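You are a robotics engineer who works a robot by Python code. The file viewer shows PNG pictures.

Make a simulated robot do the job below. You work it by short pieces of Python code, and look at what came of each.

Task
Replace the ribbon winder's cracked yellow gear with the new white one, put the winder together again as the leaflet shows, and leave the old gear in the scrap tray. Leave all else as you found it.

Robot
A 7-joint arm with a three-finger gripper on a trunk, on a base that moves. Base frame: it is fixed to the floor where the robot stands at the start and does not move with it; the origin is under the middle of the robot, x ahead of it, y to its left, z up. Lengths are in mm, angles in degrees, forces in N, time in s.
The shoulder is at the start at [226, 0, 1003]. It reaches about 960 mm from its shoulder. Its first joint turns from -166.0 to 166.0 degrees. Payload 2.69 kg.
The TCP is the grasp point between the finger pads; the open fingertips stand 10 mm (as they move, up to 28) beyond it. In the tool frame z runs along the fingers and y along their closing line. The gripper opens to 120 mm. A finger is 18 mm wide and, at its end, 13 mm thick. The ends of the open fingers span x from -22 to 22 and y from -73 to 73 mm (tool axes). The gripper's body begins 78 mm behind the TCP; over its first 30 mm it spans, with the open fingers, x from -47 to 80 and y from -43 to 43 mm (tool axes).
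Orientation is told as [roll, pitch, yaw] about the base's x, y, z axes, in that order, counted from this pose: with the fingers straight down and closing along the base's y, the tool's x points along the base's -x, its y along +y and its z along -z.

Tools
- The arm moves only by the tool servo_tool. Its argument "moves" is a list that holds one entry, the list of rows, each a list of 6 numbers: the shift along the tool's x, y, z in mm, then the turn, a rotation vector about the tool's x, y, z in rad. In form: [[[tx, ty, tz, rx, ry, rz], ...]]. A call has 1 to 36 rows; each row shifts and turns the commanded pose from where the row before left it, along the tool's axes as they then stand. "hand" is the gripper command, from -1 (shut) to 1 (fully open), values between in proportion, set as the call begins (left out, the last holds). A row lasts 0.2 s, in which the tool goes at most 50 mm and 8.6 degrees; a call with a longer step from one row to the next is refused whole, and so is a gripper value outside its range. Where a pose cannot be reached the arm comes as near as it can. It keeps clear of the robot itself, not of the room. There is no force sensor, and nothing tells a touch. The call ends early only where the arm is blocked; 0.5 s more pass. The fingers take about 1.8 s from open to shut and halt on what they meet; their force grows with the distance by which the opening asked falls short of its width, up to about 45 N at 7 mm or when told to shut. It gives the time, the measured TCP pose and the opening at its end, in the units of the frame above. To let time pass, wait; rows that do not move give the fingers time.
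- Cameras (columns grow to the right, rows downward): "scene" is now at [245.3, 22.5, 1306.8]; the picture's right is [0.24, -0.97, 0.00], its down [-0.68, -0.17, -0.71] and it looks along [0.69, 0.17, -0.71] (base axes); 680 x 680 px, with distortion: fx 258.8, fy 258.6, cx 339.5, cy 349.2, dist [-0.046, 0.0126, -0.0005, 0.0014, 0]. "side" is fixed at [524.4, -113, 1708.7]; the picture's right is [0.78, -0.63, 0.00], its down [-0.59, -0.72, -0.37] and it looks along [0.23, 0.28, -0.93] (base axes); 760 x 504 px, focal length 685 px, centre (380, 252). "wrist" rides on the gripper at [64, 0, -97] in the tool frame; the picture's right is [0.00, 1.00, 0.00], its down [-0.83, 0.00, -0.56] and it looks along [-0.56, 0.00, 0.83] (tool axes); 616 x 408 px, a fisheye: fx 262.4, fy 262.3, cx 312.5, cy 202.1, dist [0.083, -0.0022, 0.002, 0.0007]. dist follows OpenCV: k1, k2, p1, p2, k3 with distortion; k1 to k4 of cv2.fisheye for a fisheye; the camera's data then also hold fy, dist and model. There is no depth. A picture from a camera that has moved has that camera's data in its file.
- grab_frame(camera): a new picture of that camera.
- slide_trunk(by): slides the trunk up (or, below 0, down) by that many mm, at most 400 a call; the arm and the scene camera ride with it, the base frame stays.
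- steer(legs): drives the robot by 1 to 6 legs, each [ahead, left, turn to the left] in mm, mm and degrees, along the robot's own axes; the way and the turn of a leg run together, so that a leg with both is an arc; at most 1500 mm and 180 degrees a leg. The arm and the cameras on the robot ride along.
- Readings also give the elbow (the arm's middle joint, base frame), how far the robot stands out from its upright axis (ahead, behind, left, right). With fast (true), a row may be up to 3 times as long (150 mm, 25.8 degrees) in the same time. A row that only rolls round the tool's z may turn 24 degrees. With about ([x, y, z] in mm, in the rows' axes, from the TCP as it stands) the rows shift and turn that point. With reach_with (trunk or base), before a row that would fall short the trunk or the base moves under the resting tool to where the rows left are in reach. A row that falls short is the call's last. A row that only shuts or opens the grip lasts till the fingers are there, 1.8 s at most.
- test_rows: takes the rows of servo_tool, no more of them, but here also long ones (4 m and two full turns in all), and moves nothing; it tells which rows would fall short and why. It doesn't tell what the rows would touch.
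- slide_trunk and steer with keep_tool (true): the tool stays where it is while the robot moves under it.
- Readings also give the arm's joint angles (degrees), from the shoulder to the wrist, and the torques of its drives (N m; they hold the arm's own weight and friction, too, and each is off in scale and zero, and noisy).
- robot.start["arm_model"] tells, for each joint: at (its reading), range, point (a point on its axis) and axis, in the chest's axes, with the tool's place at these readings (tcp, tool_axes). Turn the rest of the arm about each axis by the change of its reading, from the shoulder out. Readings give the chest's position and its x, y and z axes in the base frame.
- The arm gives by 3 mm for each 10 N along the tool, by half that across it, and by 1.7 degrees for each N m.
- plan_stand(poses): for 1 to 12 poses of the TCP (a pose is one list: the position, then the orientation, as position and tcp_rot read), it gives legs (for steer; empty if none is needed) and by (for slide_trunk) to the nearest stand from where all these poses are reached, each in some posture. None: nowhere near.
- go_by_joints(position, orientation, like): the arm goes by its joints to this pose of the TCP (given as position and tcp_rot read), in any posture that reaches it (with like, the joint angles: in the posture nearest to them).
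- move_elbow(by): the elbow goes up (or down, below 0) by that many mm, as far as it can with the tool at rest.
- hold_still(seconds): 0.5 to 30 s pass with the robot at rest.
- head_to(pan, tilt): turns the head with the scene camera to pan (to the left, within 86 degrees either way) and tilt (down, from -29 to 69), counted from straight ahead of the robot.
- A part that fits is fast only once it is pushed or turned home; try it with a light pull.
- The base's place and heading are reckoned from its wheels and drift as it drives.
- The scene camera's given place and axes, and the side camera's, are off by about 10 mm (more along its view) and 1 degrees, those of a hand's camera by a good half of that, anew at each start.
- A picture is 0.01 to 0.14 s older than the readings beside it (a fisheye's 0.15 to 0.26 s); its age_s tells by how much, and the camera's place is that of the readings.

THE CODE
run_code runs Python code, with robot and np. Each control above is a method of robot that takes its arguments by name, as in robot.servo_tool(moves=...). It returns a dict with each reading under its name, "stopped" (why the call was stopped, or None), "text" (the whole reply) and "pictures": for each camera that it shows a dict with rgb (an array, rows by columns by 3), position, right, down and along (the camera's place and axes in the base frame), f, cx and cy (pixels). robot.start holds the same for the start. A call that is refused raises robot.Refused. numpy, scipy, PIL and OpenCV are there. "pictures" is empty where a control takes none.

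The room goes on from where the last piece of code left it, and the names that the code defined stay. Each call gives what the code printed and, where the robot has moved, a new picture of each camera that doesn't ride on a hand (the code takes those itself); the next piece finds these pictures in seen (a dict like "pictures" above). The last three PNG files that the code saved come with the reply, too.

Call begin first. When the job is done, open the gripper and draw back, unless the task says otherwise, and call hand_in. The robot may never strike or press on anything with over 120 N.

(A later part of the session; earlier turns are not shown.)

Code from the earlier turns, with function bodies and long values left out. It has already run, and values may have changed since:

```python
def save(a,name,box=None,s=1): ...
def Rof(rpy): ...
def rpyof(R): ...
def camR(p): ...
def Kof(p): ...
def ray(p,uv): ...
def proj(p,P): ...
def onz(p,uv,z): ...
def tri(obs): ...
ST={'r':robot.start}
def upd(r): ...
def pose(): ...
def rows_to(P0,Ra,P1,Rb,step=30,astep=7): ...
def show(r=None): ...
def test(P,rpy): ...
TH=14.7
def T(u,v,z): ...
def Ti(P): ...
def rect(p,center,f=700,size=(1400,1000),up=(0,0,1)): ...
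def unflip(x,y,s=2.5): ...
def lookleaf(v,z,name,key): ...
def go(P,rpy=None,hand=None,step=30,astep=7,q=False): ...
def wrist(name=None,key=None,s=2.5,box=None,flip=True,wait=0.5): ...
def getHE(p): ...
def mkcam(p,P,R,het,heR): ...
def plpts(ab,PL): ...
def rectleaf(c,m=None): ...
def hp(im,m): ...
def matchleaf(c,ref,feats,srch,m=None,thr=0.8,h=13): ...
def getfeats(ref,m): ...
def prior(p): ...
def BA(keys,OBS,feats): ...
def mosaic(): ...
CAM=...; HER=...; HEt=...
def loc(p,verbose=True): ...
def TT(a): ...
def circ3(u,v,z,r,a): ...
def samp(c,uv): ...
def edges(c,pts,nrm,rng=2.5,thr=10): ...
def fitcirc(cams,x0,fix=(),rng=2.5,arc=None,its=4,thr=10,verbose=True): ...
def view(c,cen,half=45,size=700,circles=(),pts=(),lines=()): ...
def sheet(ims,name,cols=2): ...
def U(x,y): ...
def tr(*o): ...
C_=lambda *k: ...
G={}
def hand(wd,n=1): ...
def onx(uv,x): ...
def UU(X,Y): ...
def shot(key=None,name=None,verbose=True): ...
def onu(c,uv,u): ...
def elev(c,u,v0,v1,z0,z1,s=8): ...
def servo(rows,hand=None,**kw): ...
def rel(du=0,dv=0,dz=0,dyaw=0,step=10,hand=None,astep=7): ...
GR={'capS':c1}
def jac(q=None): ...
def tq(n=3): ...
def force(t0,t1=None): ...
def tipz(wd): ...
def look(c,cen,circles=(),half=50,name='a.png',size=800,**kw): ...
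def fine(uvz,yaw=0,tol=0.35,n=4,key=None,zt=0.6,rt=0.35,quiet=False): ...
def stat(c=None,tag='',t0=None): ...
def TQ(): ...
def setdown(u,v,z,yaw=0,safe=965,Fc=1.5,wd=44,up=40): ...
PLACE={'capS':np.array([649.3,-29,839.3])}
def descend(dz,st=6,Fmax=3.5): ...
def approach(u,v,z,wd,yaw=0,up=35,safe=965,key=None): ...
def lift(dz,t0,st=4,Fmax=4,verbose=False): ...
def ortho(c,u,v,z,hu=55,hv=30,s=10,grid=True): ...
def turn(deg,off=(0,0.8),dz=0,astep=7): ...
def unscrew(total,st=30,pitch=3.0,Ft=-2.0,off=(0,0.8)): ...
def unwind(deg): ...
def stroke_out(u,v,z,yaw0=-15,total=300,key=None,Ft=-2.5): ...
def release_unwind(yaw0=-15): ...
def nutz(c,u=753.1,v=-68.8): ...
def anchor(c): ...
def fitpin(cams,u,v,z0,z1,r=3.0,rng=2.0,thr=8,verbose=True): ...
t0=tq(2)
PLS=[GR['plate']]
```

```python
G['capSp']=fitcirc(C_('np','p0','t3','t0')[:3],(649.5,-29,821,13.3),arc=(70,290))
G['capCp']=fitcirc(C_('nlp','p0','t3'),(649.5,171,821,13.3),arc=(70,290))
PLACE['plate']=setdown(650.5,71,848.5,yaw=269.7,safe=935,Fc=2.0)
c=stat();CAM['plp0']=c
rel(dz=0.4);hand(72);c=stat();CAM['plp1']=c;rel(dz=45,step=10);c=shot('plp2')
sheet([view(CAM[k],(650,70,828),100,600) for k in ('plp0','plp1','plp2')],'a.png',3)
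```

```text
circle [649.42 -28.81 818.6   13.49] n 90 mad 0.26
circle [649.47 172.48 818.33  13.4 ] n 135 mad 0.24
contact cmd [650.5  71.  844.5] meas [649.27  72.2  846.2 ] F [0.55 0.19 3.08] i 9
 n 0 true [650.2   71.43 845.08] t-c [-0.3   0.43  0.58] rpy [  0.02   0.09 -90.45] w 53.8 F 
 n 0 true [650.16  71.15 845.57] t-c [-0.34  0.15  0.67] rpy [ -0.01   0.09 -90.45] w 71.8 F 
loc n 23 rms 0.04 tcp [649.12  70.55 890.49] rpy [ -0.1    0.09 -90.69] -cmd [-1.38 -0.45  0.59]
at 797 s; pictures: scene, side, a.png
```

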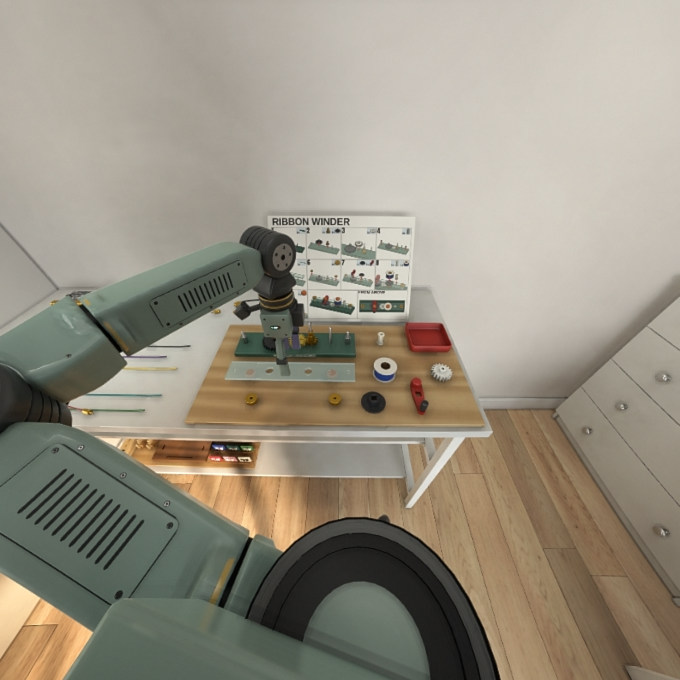

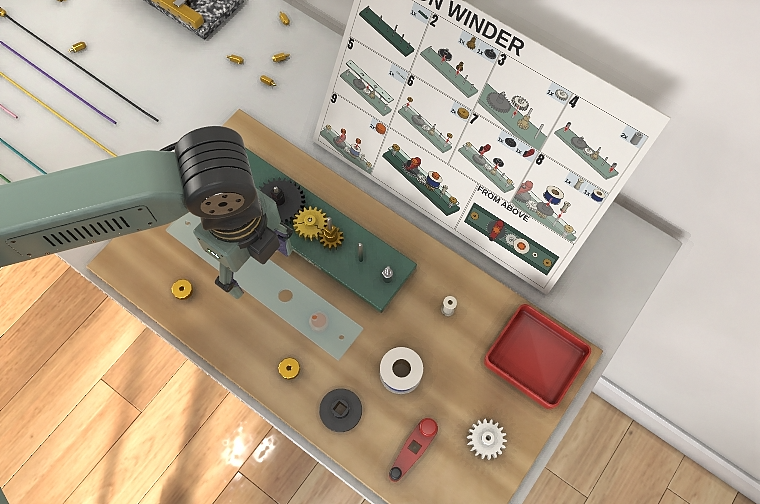

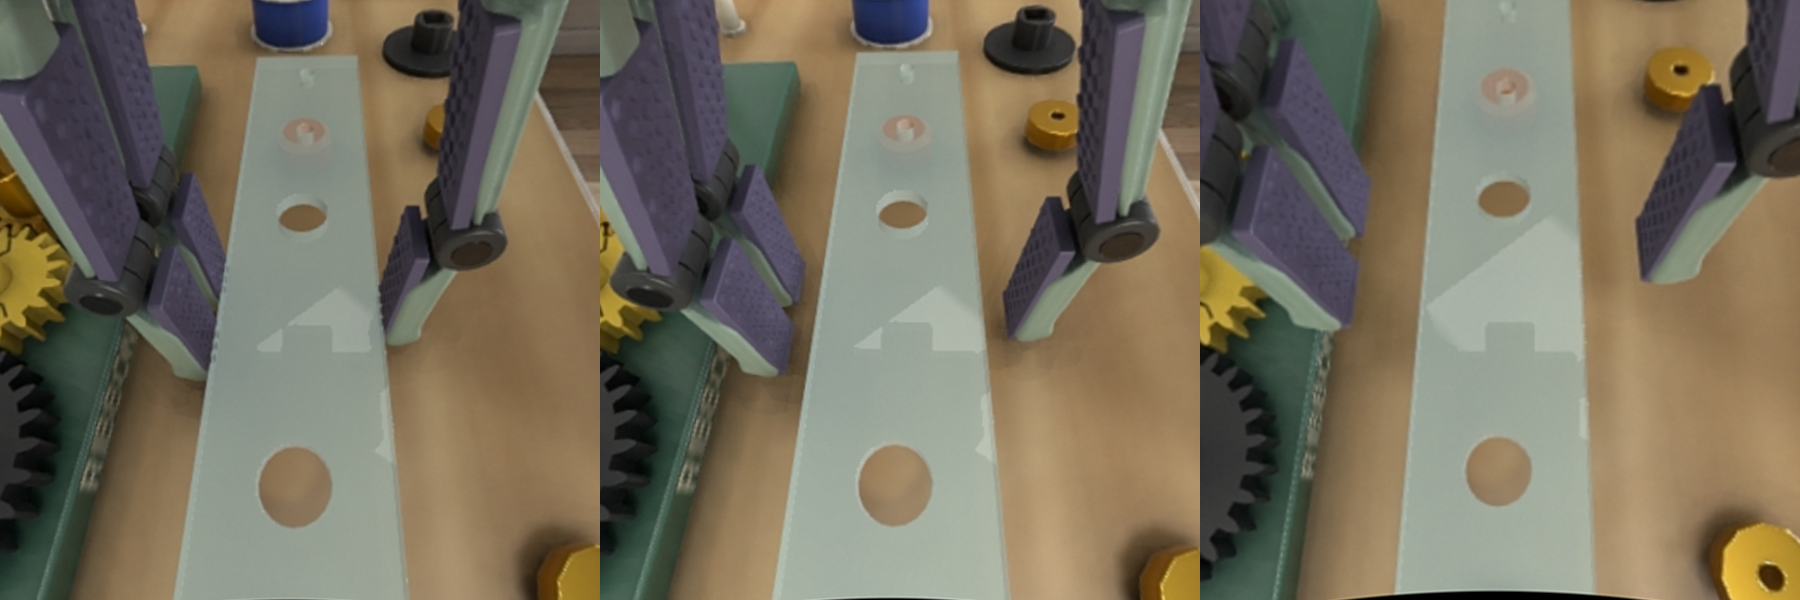

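```python
go(T(650,71,950),q=True);hand(120)
go(T(753.3,10,925),q=True);shot('y0')
go(T(753.3,70,925),[0,0,TH+180],q=True);go(T(753.3,120,925),[0,0,TH+90],q=True);shot('y1')
go(T(753.3,60,925),[0,0,TH+90],q=True);shot('y2')
go(T(800,62,925),[0,0,TH],q=True);shot('y3')
go(T(745,66,925),[0,0,TH],q=True);shot('y4')
G['yh']=fitcirc(C_('y0','y1','y2','y3','y4'),(753.2,66.3,844,8),thr=5)
G['yhh']=fitcirc(C_('y0','y1','y2','y3','y4'),(753.2,66.3,844,3.3),thr=5)
sheet([ortho(CAM[k],753.2,75,835.5,42,85,9) for k in ('y3','y1')],'a.png',1)
```

```text
loc n 21 rms 0.05 tcp [753.63   9.26 925.32] rpy [  0.06   0.1  -90.62] -cmd [ 0.33 -0.74  0.32]
loc n 13 rms 0.05 tcp [752.33 120.48 926.18] rpy [ 0.12 -0.24 89.97] -cmd [-0.97  0.48  1.18]
loc n 21 rms 0.04 tcp [751.83  59.05 926.82] rpy [ 0.08 -0.25 89.96] -cmd [-1.47 -0.95  1.82]
loc n 64 rms 0.04 tcp [800.24  61.48 925.02] rpy [ 0.08 -0.01 -0.32] -cmd [ 0.24 -0.52  0.02]
loc n 52 rms 0.04 tcp [745.84  66.64 923.38] rpy [ 0.19  0.14 -0.19] -cmd [ 0.84  0.64 -1.62]
circle [752.66  66.11 844.32   7.89] n 360 mad 0.19
circle [753.9   66.17 844.52   2.43] n 328 mad 0.33
at 813 s; pictures: scene, side, a.png
```

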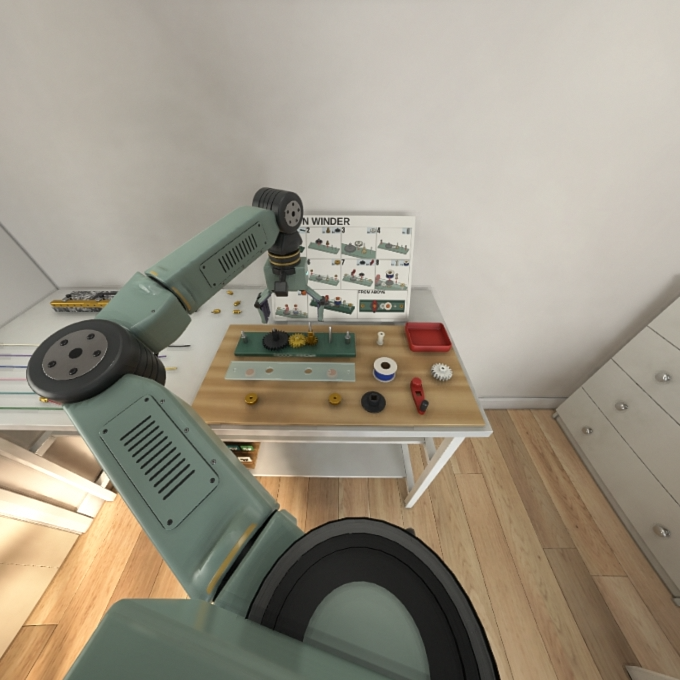

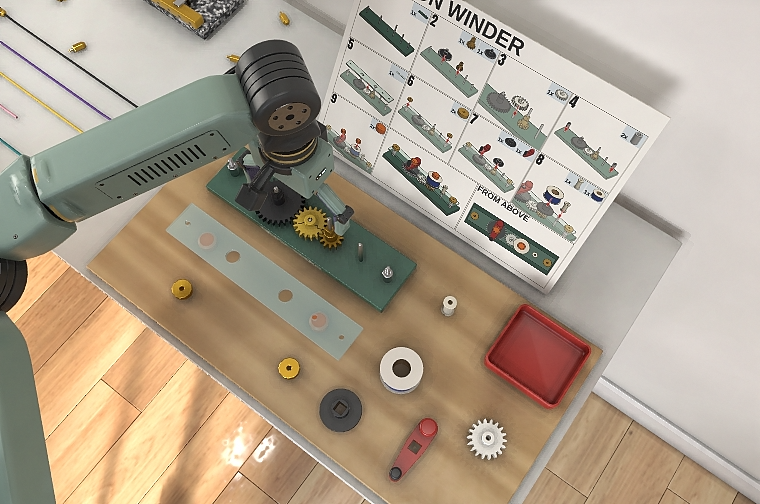

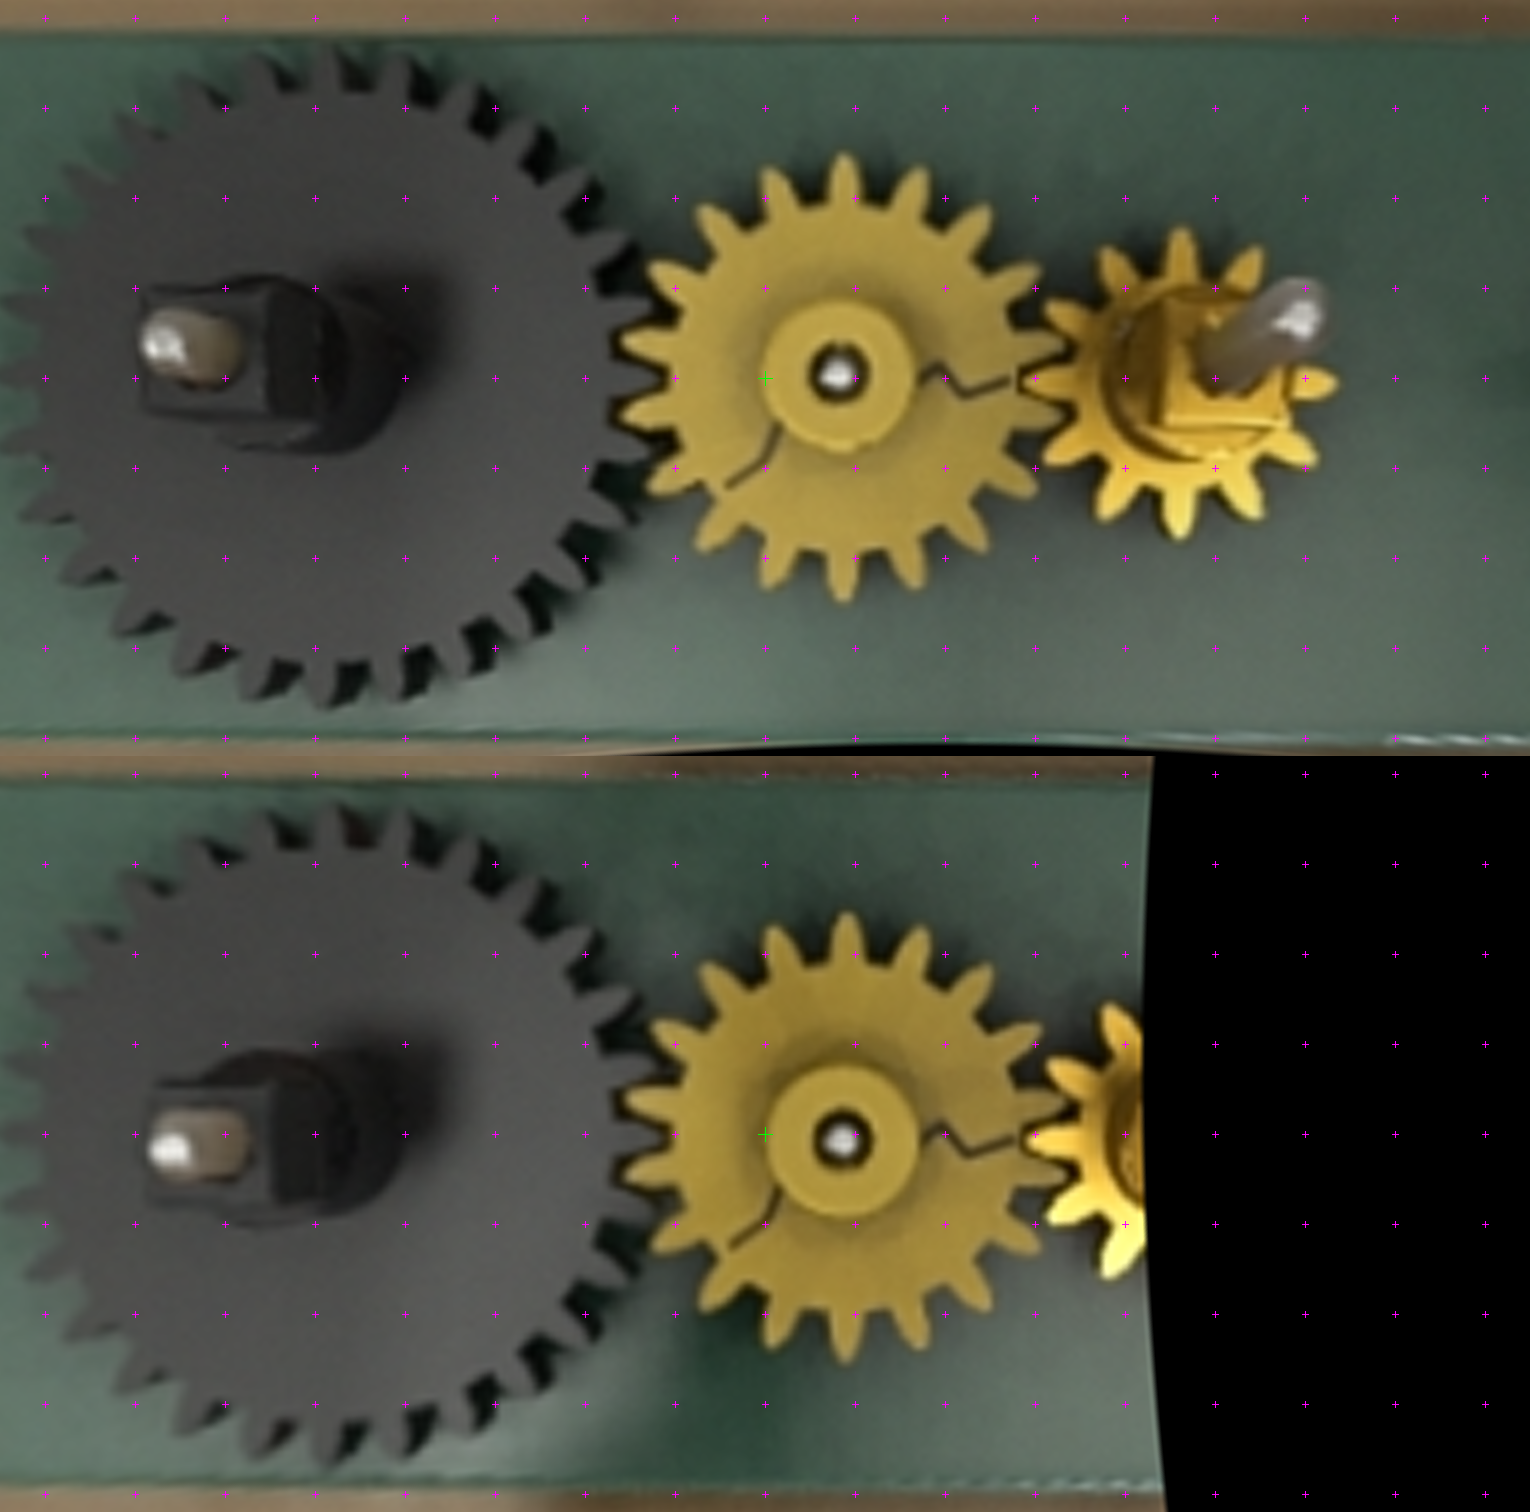

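```python
sheet([ortho(CAM[k],783,-292,830,70,70,5) for k in ('g2','g0','t3')][:2],'b.png',2)
hand(64);go(T(752.4,66.2,965),[0,0,TH+135],q=True)
c=approach(752.35,66.2,857,64,yaw=269.7,up=60,key='y5')
look(c,(753.1,66.2,835),[G['yh']],60)
```

```text
fine 1 n 31 e [-0.15 -0.1  -0.23] rot [ 0.12 -0.28  0.21] cmd [752.96  66.85 916.92]
 fine 0 n 16 e [-0.22 -0.78 -1.1 ] rot [ 0.08 -0.15  0.2 ] cmd [752.96  66.85 857.92]
 fine 1 n 16 e [-0.23  0.23 -1.03] rot [ 0.08 -0.09  0.21] cmd [752.86  66.37 857.12]
 fine 2 n 16 e [-0.22  0.25  0.03] rot [ 0.08 -0.09  0.21] cmd [752.76  66.47 856.4 ]
at 836 s; pictures: scene, side, b.png, a.png
```

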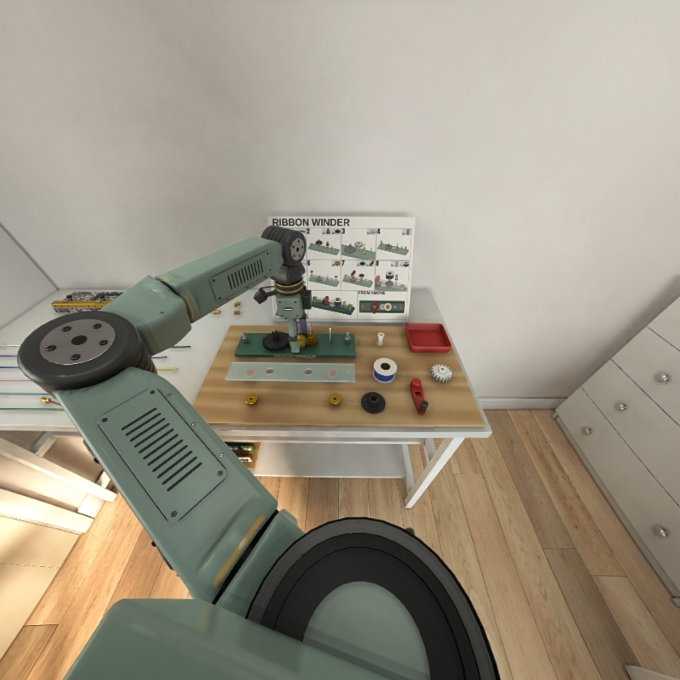

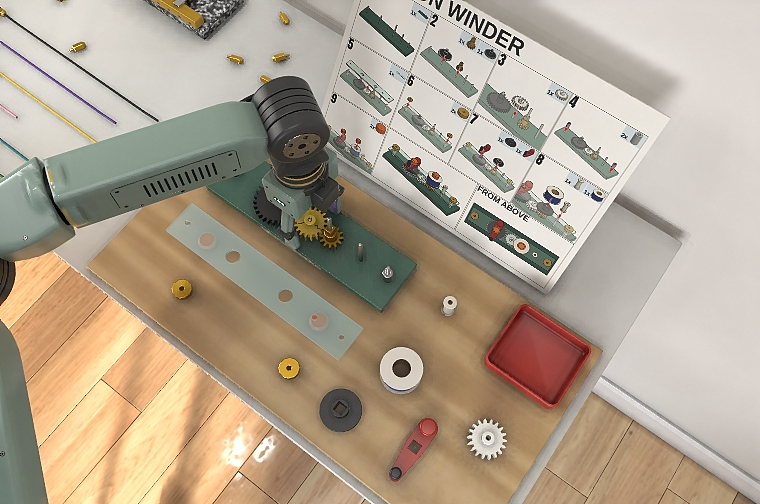

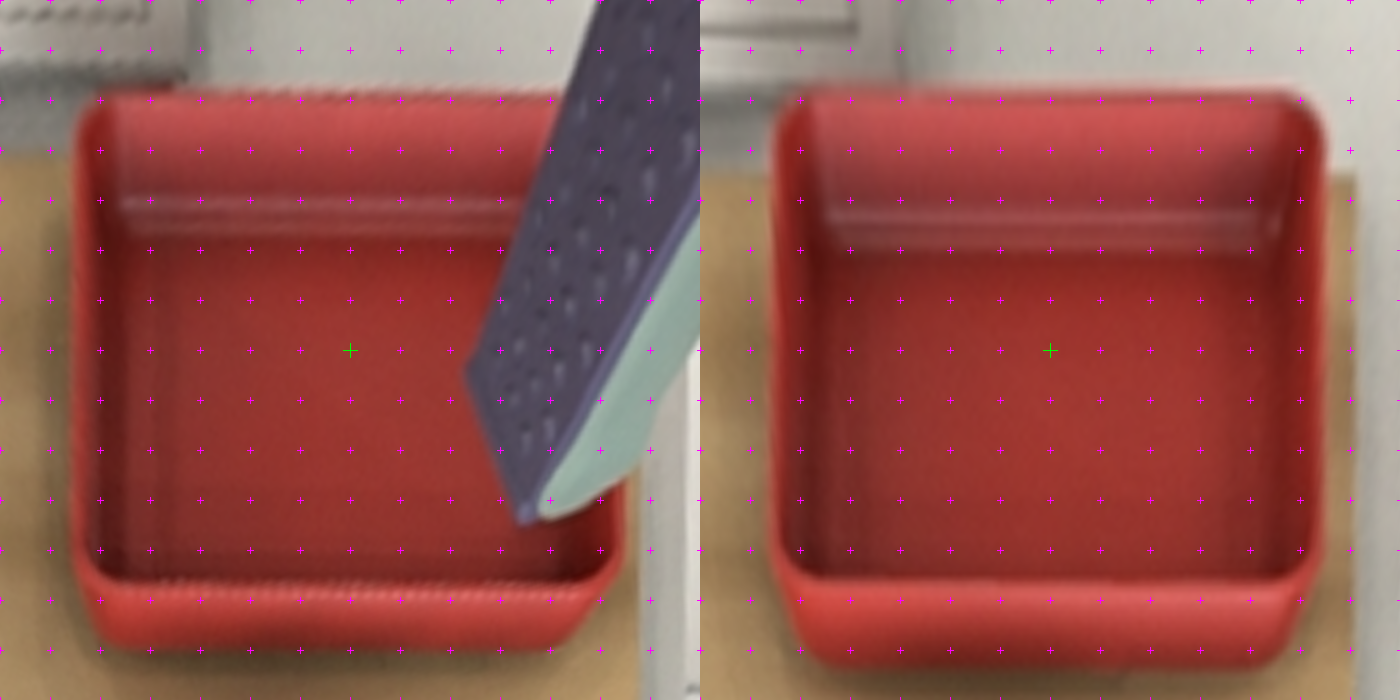

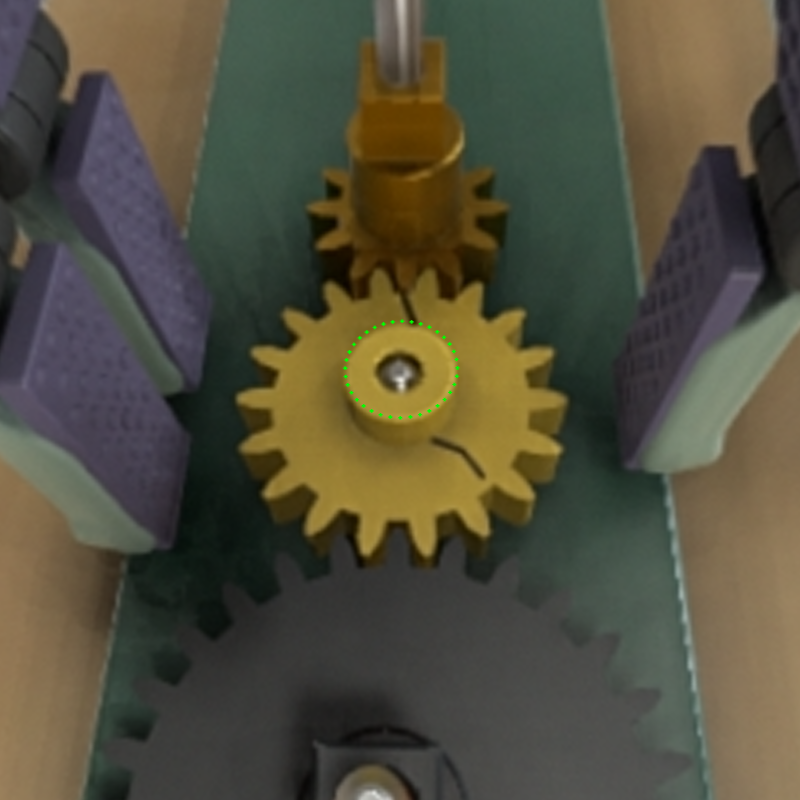

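```python
t0=tq(2);hand(43,2);GR['yellow']=stat(tag='grip',t0=t0)
YS=[GR['yellow']]
for d in (2,3,4,4,4,4,6):
    lift(d,t0,3,Fmax=5);YS.append(stat(t0=t0))
sheet([view(x,(753.1,66.2,838),50,600) for x in (YS[0],YS[2],YS[3],YS[4],YS[6],YS[7])],'a.png',3)
```

```text
grip n 16 true [752.5   66.87 857.38] t-c [-0.26  0.4   0.98] rpy [  0.09  -0.03 -90.5 ] w 48.0 F [0.01 0.08 0.16]
 n 16 true [752.33  66.37 858.39] t-c [-0.43 -0.1  -0.01] rpy [ -0.03   0.03 -90.49] w 48.0 F [-0.55  1.63 -0.66]
 n 16 true [752.27  66.41 861.82] t-c [-0.49 -0.06  0.42] rpy [  0.03  -0.05 -90.52] w 48.0 F [-0.45  0.42  0.11]
 n 17 true [752.25  66.51 865.68] t-c [-0.5   0.05  0.28] rpy [  0.16  -0.1  -90.55] w 48.0 F [-0.29 -0.04  0.3 ]
 n 18 true [752.09  66.32 869.74] t-c [-0.67 -0.15  0.35] rpy [  0.04  -0.01 -90.52] w 48.0 F [-0.67  0.94  0.6 ]
 n 19 true [752.13  66.26 873.63] t-c [-0.63 -0.21  0.24] rpy [ -0.05   0.11 -90.51] w 48.0 F [-0.32  2.49 -0.77]
 n 20 true [751.16  66.23 877.77] t-c [-1.6  -0.23  0.37] rpy [ -0.06  -0.03 -90.51] w 48.0 F [-0.36 -0.1   0.3 ]
 n 23 true [751.76  66.31 884.45] t-c [-0.99 -0.16  1.05] rpy [ -0.1    0.01 -90.49] w 48.0 F [-0.64 -0.13  0.47]
at 848 s; pictures: scene, side, a.png
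```

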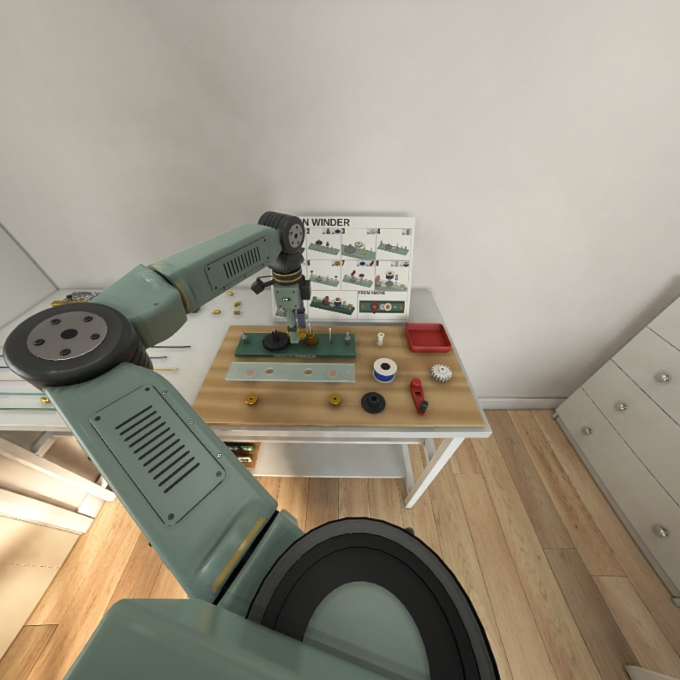

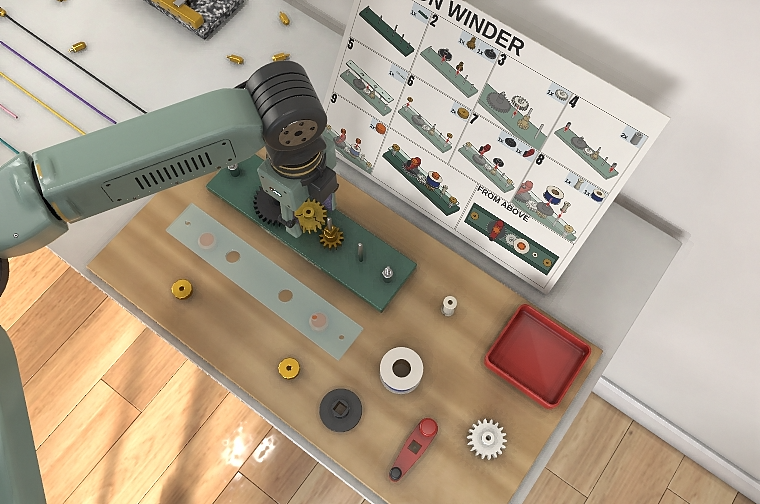

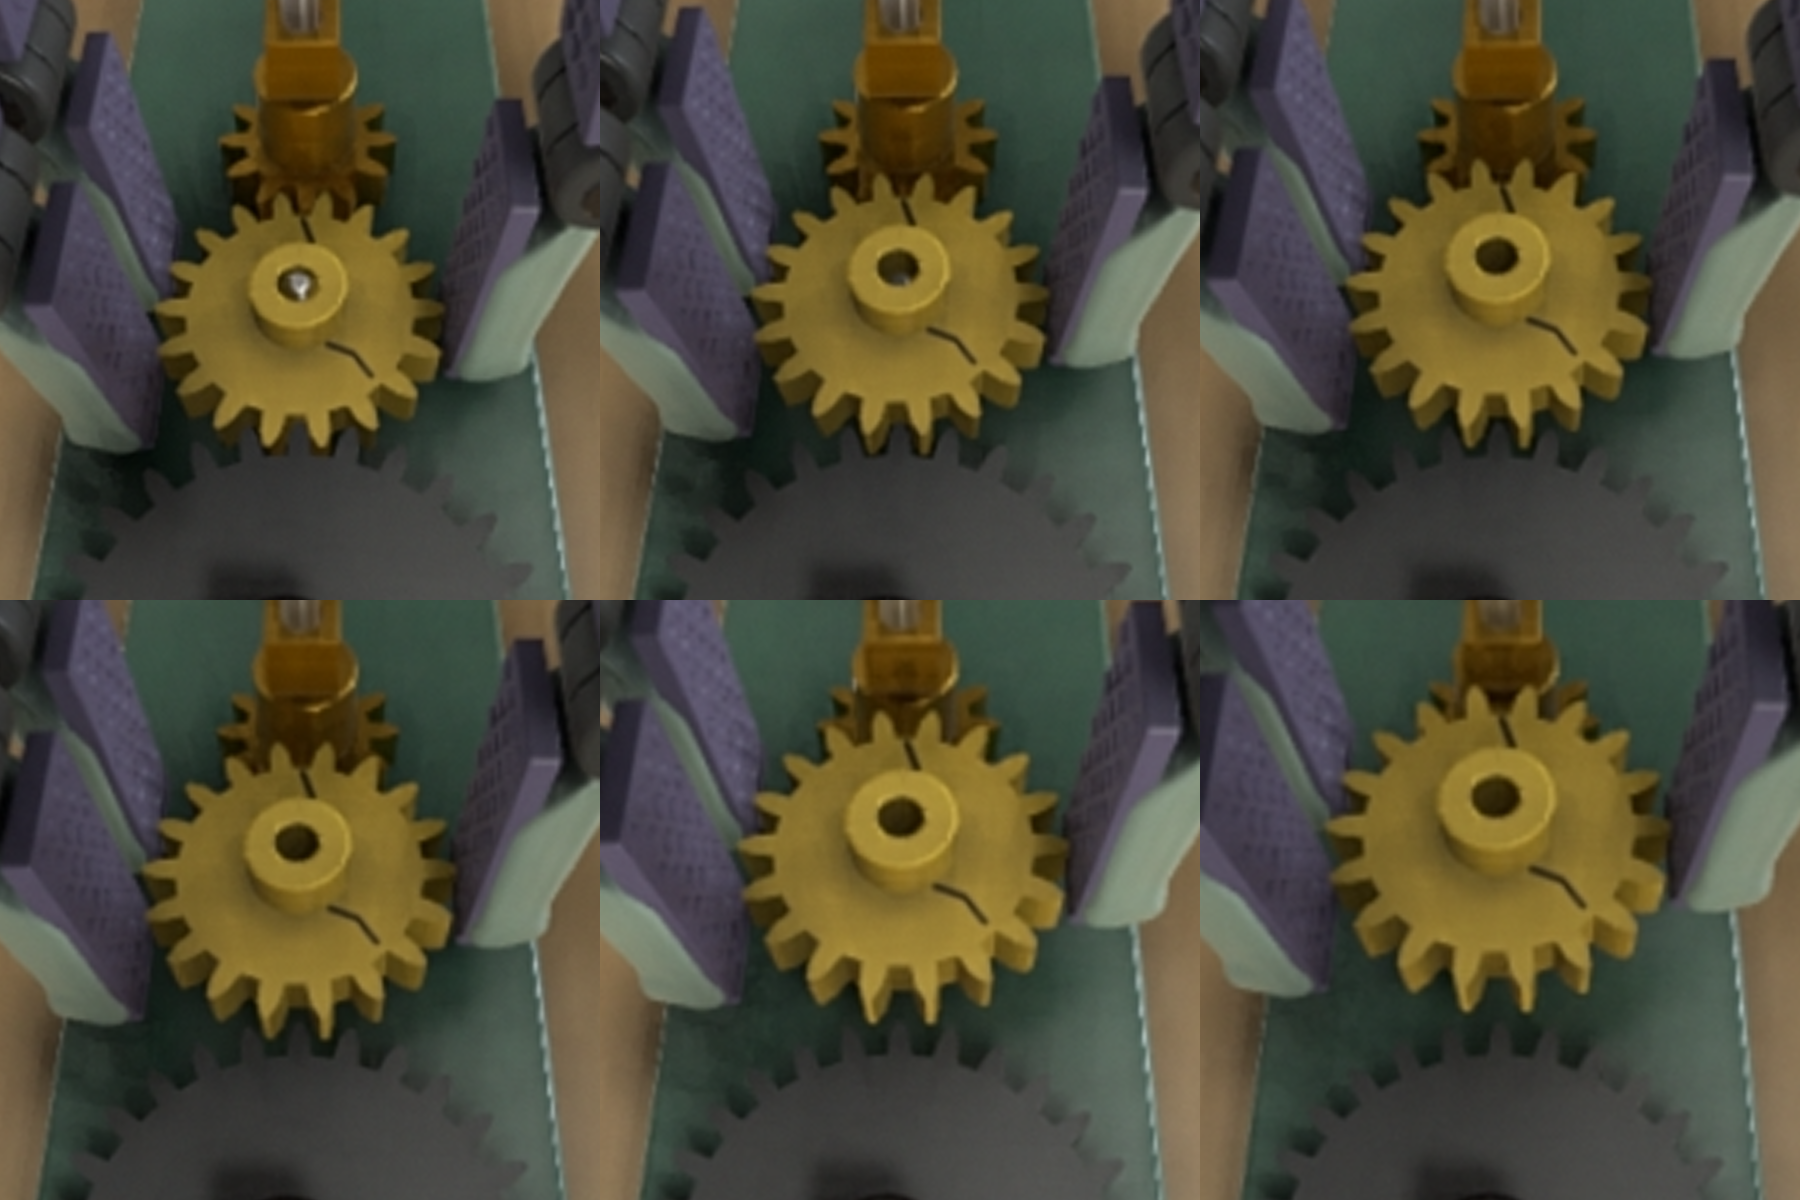

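```python
lift(20,t0,10);go(T(752.5,66.5,965),q=True,step=20)
go(T(760,-100,965),[0,0,TH+135],q=True)
PLACE['yellow']=setdown(785.5,-292.5,844.5,yaw=0,Fc=1.5)
rel(dz=0.5);hand(58);rel(dz=50,step=8);c=shot('tr0')
look(c,(785,-292,815),[],70,'b.png',600)
hand(120)
go(T(700,-295,920),q=True);shot('g4')
go(T(650,-295,900),q=True);shot('g5')
go(T(652,-295,915),[0,0,TH+90],q=True);shot('g6')
G['wg']=fitcirc(C_('g4','g5','g6','g1','g2'),(652,-295.5,836,8))
G['wgh']=fitcirc(C_('g4','g5','g6','g1','g2'),(652,-295.5,836,3.3))
sheet([ortho(CAM[k],*G['wg'][:2],828.5,30,30,10) for k in ('g4','g5','g6')],'a.png',3)
```

```text
contact cmd [ 785.5 -292.5  844.5] meas [ 784.09 -291.92  845.3 ] F [ 0.34 -0.19  2.51] i 5
loc n 25 rms 0.05 tcp [ 785.67 -292.14  894.96] rpy [ 0.01  0.17 -0.1 ] -cmd [ 0.17  0.36 -0.04]
loc n 21 rms 0.05 tcp [ 699.94 -293.21  919.26] rpy [ 0.02  0.19 -0.16] -cmd [-0.06  1.79 -0.74]
loc n 12 rms 0.05 tcp [ 649.04 -294.88  899.87] rpy [-0.05  0.05 -0.08] -cmd [-0.96  0.12 -0.13]
loc n 16 rms 0.03 tcp [ 651.75 -294.6   915.99] rpy [ 0.08 -0.11 89.76] -cmd [-0.25  0.4   0.99]
circle [ 652.13 -295.62  835.42    7.98] n 330 mad 0.26
circle [ 652.33 -295.77  835.87    3.24] n 360 mad 0.25
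at 881 s; pictures: scene, side, b.png, a.png
```

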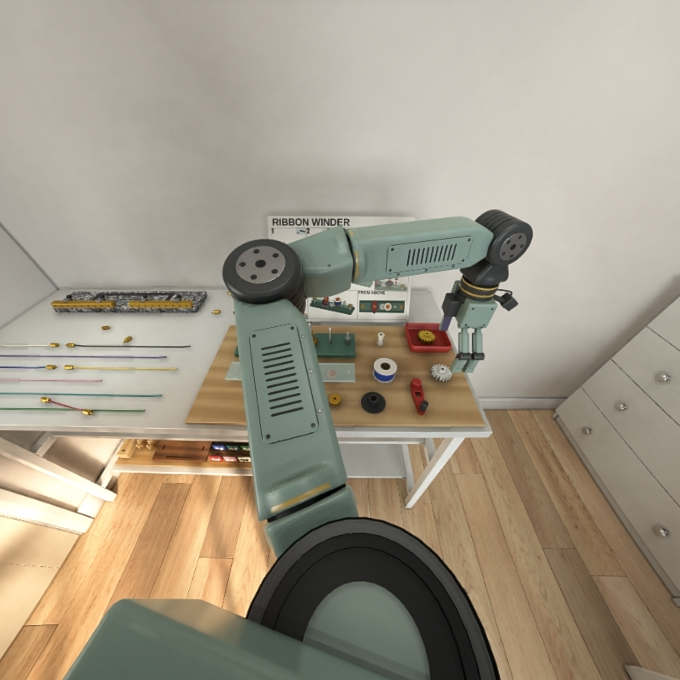

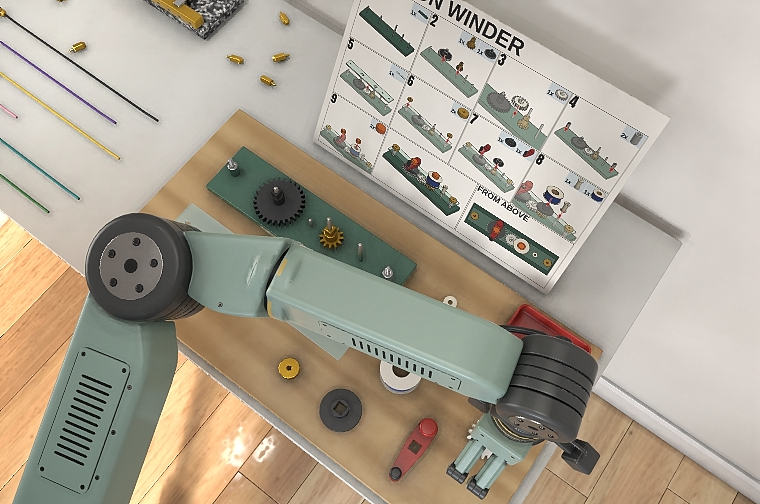

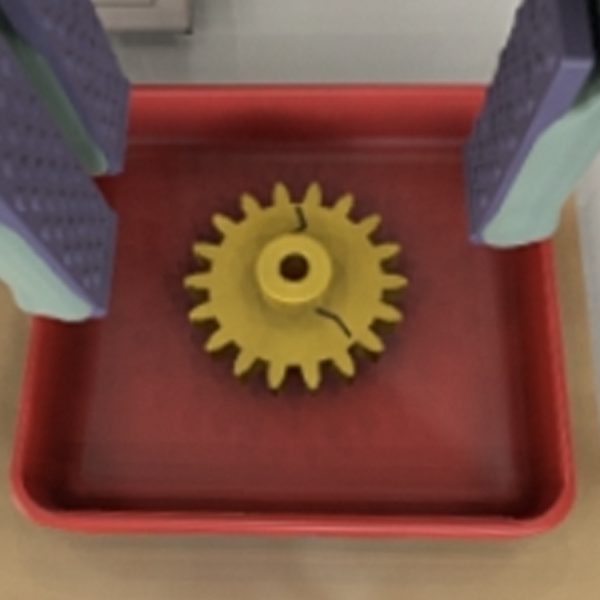

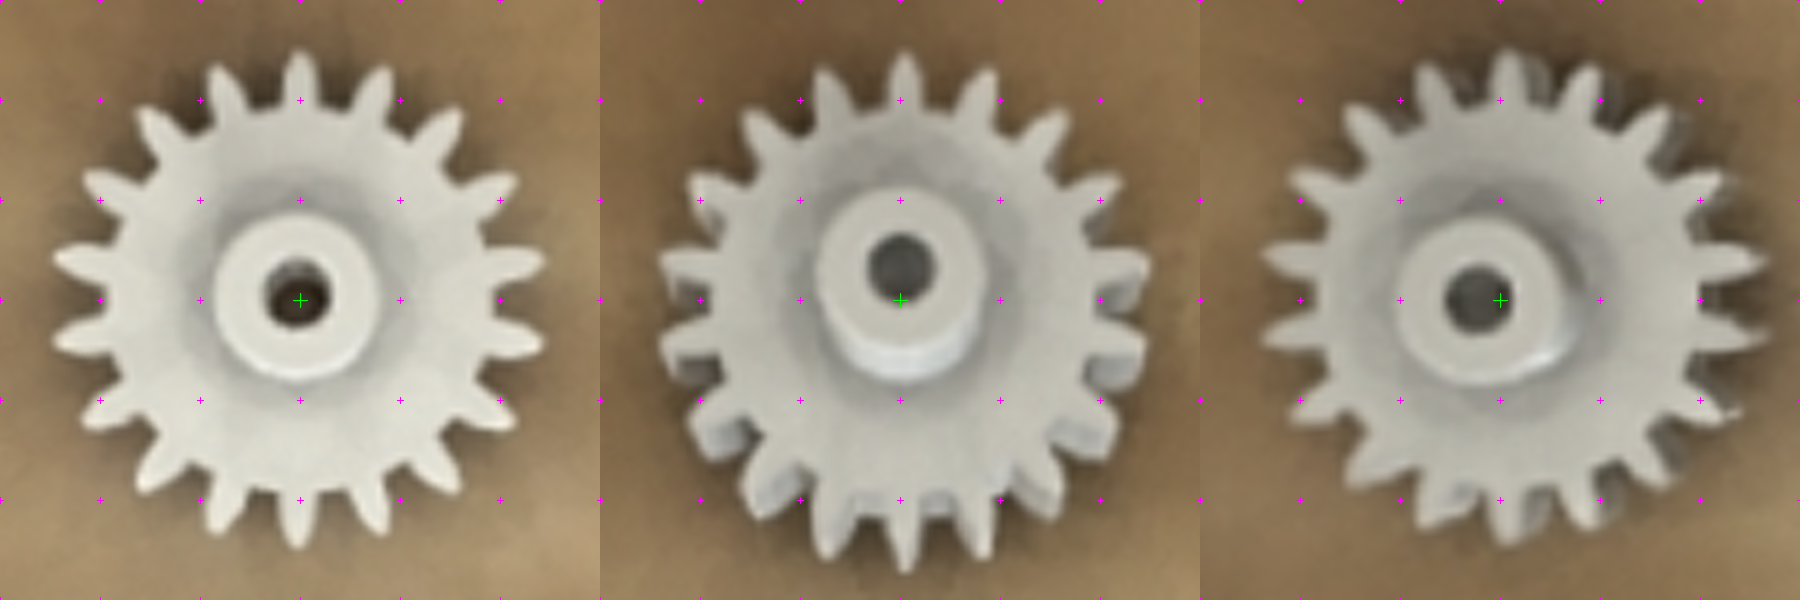

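```python
def toolcam(c,yaw=0):
    q=mkcam(c,np.zeros(3),Rof([0,0,TH+yaw]),HEt,HER);return q
def inhand(c,z,r,yaw=0,uv=(0,0),fix=(2,),**kw):
    return fitcirc([toolcam(c,yaw)],(uv[0],uv[1],z,r),fix=fix,**kw)
print('yellow in hand');inhand(YS[-1],844.3-857.4,3.3,0,(0,0.7));inhand(YS[-1],844.3-857.4,8,0,(0,0.7),thr=5)
c=approach(652.95,-295.7,848.8,64,yaw=89.7,up=55,safe=920,key='g7')
print('white');inhand(c,844.3-857.4,3.3,0,(0,0.7));inhand(c,844.3-857.4,8,0,(0,0.7),thr=5)
sheet([view(toolcam(x),(0,0,-20),50,700) for x in (c,CAM['y5'])],'a.png',2)
```

```text
yellow in hand
circle [  0.17   0.77 -13.1    3.26] n 72 mad 0.11
circle [  0.01   0.61 -13.1    7.8 ] n 72 mad 0.24
 fine 2 n 52 e [-0.59  0.    0.4 ] rot [ 0.   -0.25  0.01] cmd [ 652.3  -295.71  902.25]
 fine 0 n 24 e [ 0.91 -0.33 -0.82] rot [-0.05  0.    0.03] cmd [ 652.3  -295.71  848.25]
 fine 1 n 23 e [-0.01 -0.29 -0.  ] rot [-0.03 -0.03  0.04] cmd [ 652.91 -295.85  847.73]
white
circle [ -0.54   1.25 -13.1    3.27] n 72 mad 0.11
circle [ -0.56   1.43 -13.1    7.97] n 72 mad 0.14
at 895 s; pictures: scene, side, a.png
```

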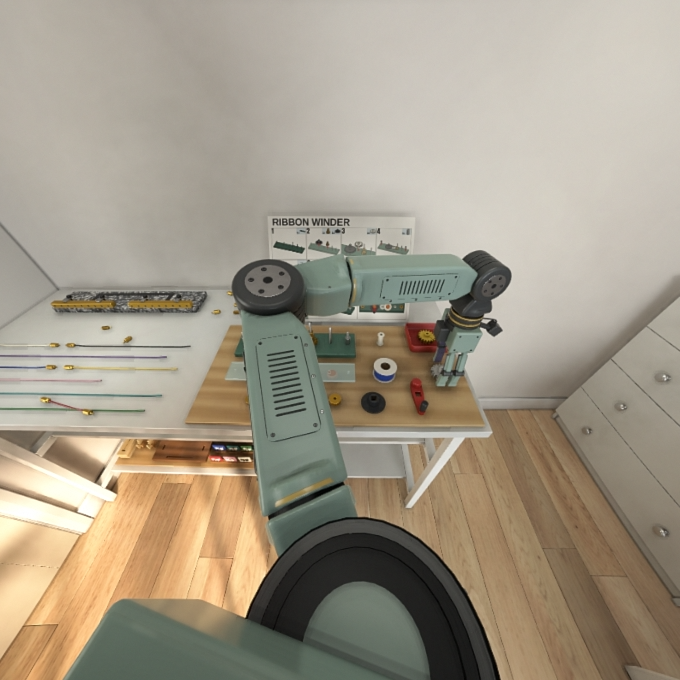

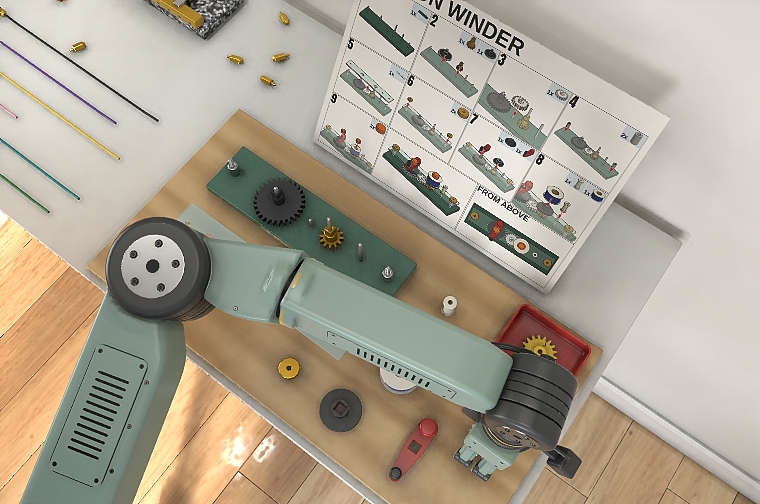

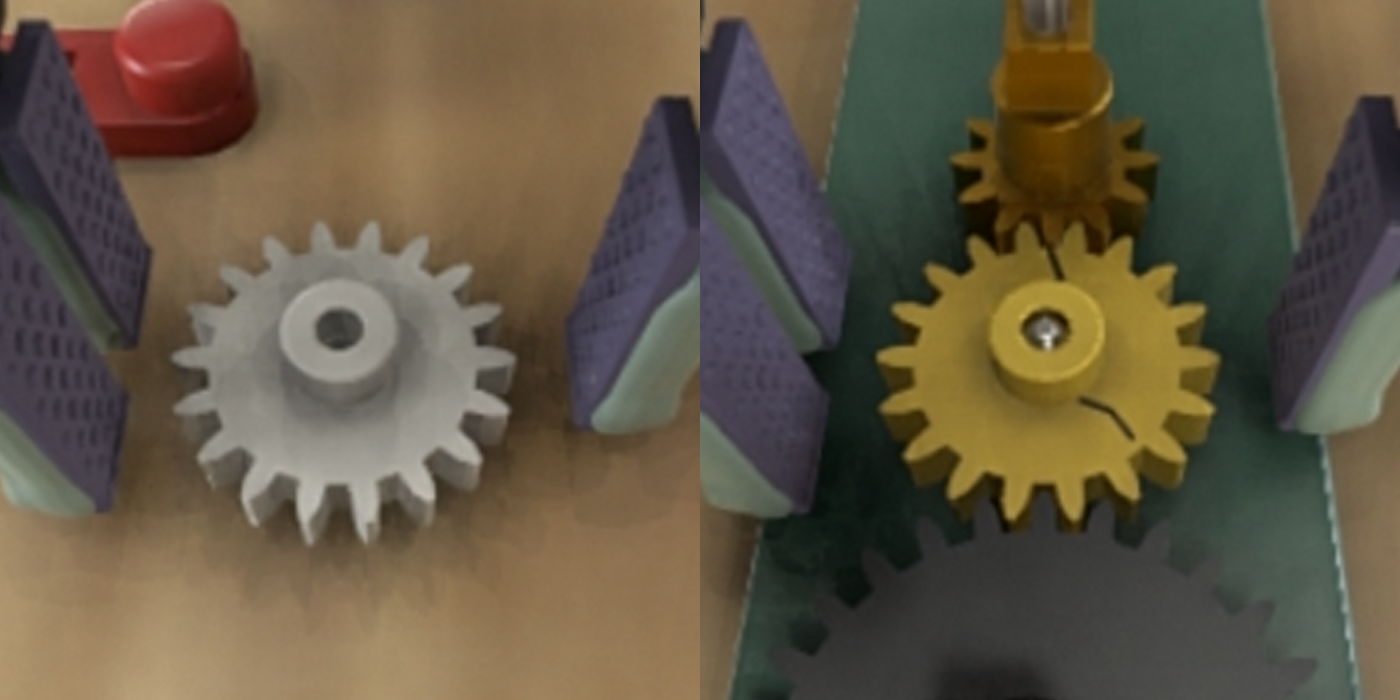

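```python
t0=tq(1);hand(43,2);c=stat(tag='grip',t0=t0);GR['white']=c
lift(12,t0,4);c=stat(t0=t0);lift(30,t0,10);c=stat(t0=t0);CAM['wh']=c
inhand(c,-13.1,3.3,0,(0,0.7));inhand(c,-13.1,8,0,(0,0.7),thr=5)
ims=[view(c,(652,-295.7,830),50,600)]
go(T(653,-295.7,965),q=True,step=20);go(T(740,-50,965),[0,0,TH+180],q=True);go(T(752.4,66.3,965),[0,0,TH+269.6],q=True);go(T(752.4,66.3,900),q=True,step=15)
c=fine((752.4,66.3,900),269.6,tol=0.6)
inhand(c,-13.1,3.3,0,(0,0.7));inhand(c,-13.1,8,0,(0,0.7),thr=5)
ims+=[ortho(toolcam(x),0,0.7,-21.5,30,30,10) for x in (c,YS[-1])]
sheet(ims,'a.png',3)
```

```text
grip n 23 true [ 652.95 -295.42  848.92] t-c [0.04 0.43 1.19] rpy [ 0.02 -0.03 89.66] w 47.7 F [0.1  0.1  0.05]
 n 29 true [ 653.2  -294.62  861.61] t-c [0.29 1.23 1.89] rpy [ 0.07 -0.04 89.65] w 47.7 F [ 0.    0.05 -0.01]
 n 44 true [ 653.39 -295.06  891.6 ] t-c [0.48 0.79 1.88] rpy [ 0.2  -0.05 89.67] w 47.7 F [-0.59  0.28  0.65]
circle [ -0.59   0.92 -13.1    3.23] n 72 mad 0.12
circle [ -0.66   1.   -13.1    7.98] n 72 mad 0.14
 fine 0 n 27 e [ 0.92  0.51 -1.12] rot [-0.25 -0.36  0.18] cmd [752.4  66.3 900. ]
 fine 1 n 27 e [ 0.53  0.87 -0.77] rot [ 0.2  -0.19  0.17] cmd [753.02  66.53 899.18]
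 fine 2 n 27 e [0.54 0.87 0.32] rot [ 0.2  -0.2   0.16] cmd [753.26  67.09 898.71]
 fine 3 n 27 e [-0.49 -0.11 -0.57] rot [ 0.19 -0.2   0.16] cmd [753.51  67.67 898.86]
circle [ -0.63   0.85 -13.1    3.21] n 72 mad 0.12
circle [ -0.79   0.72 -13.1    7.96] n 72 mad 0.19
at 916 s; pictures: scene, side, a.png
```

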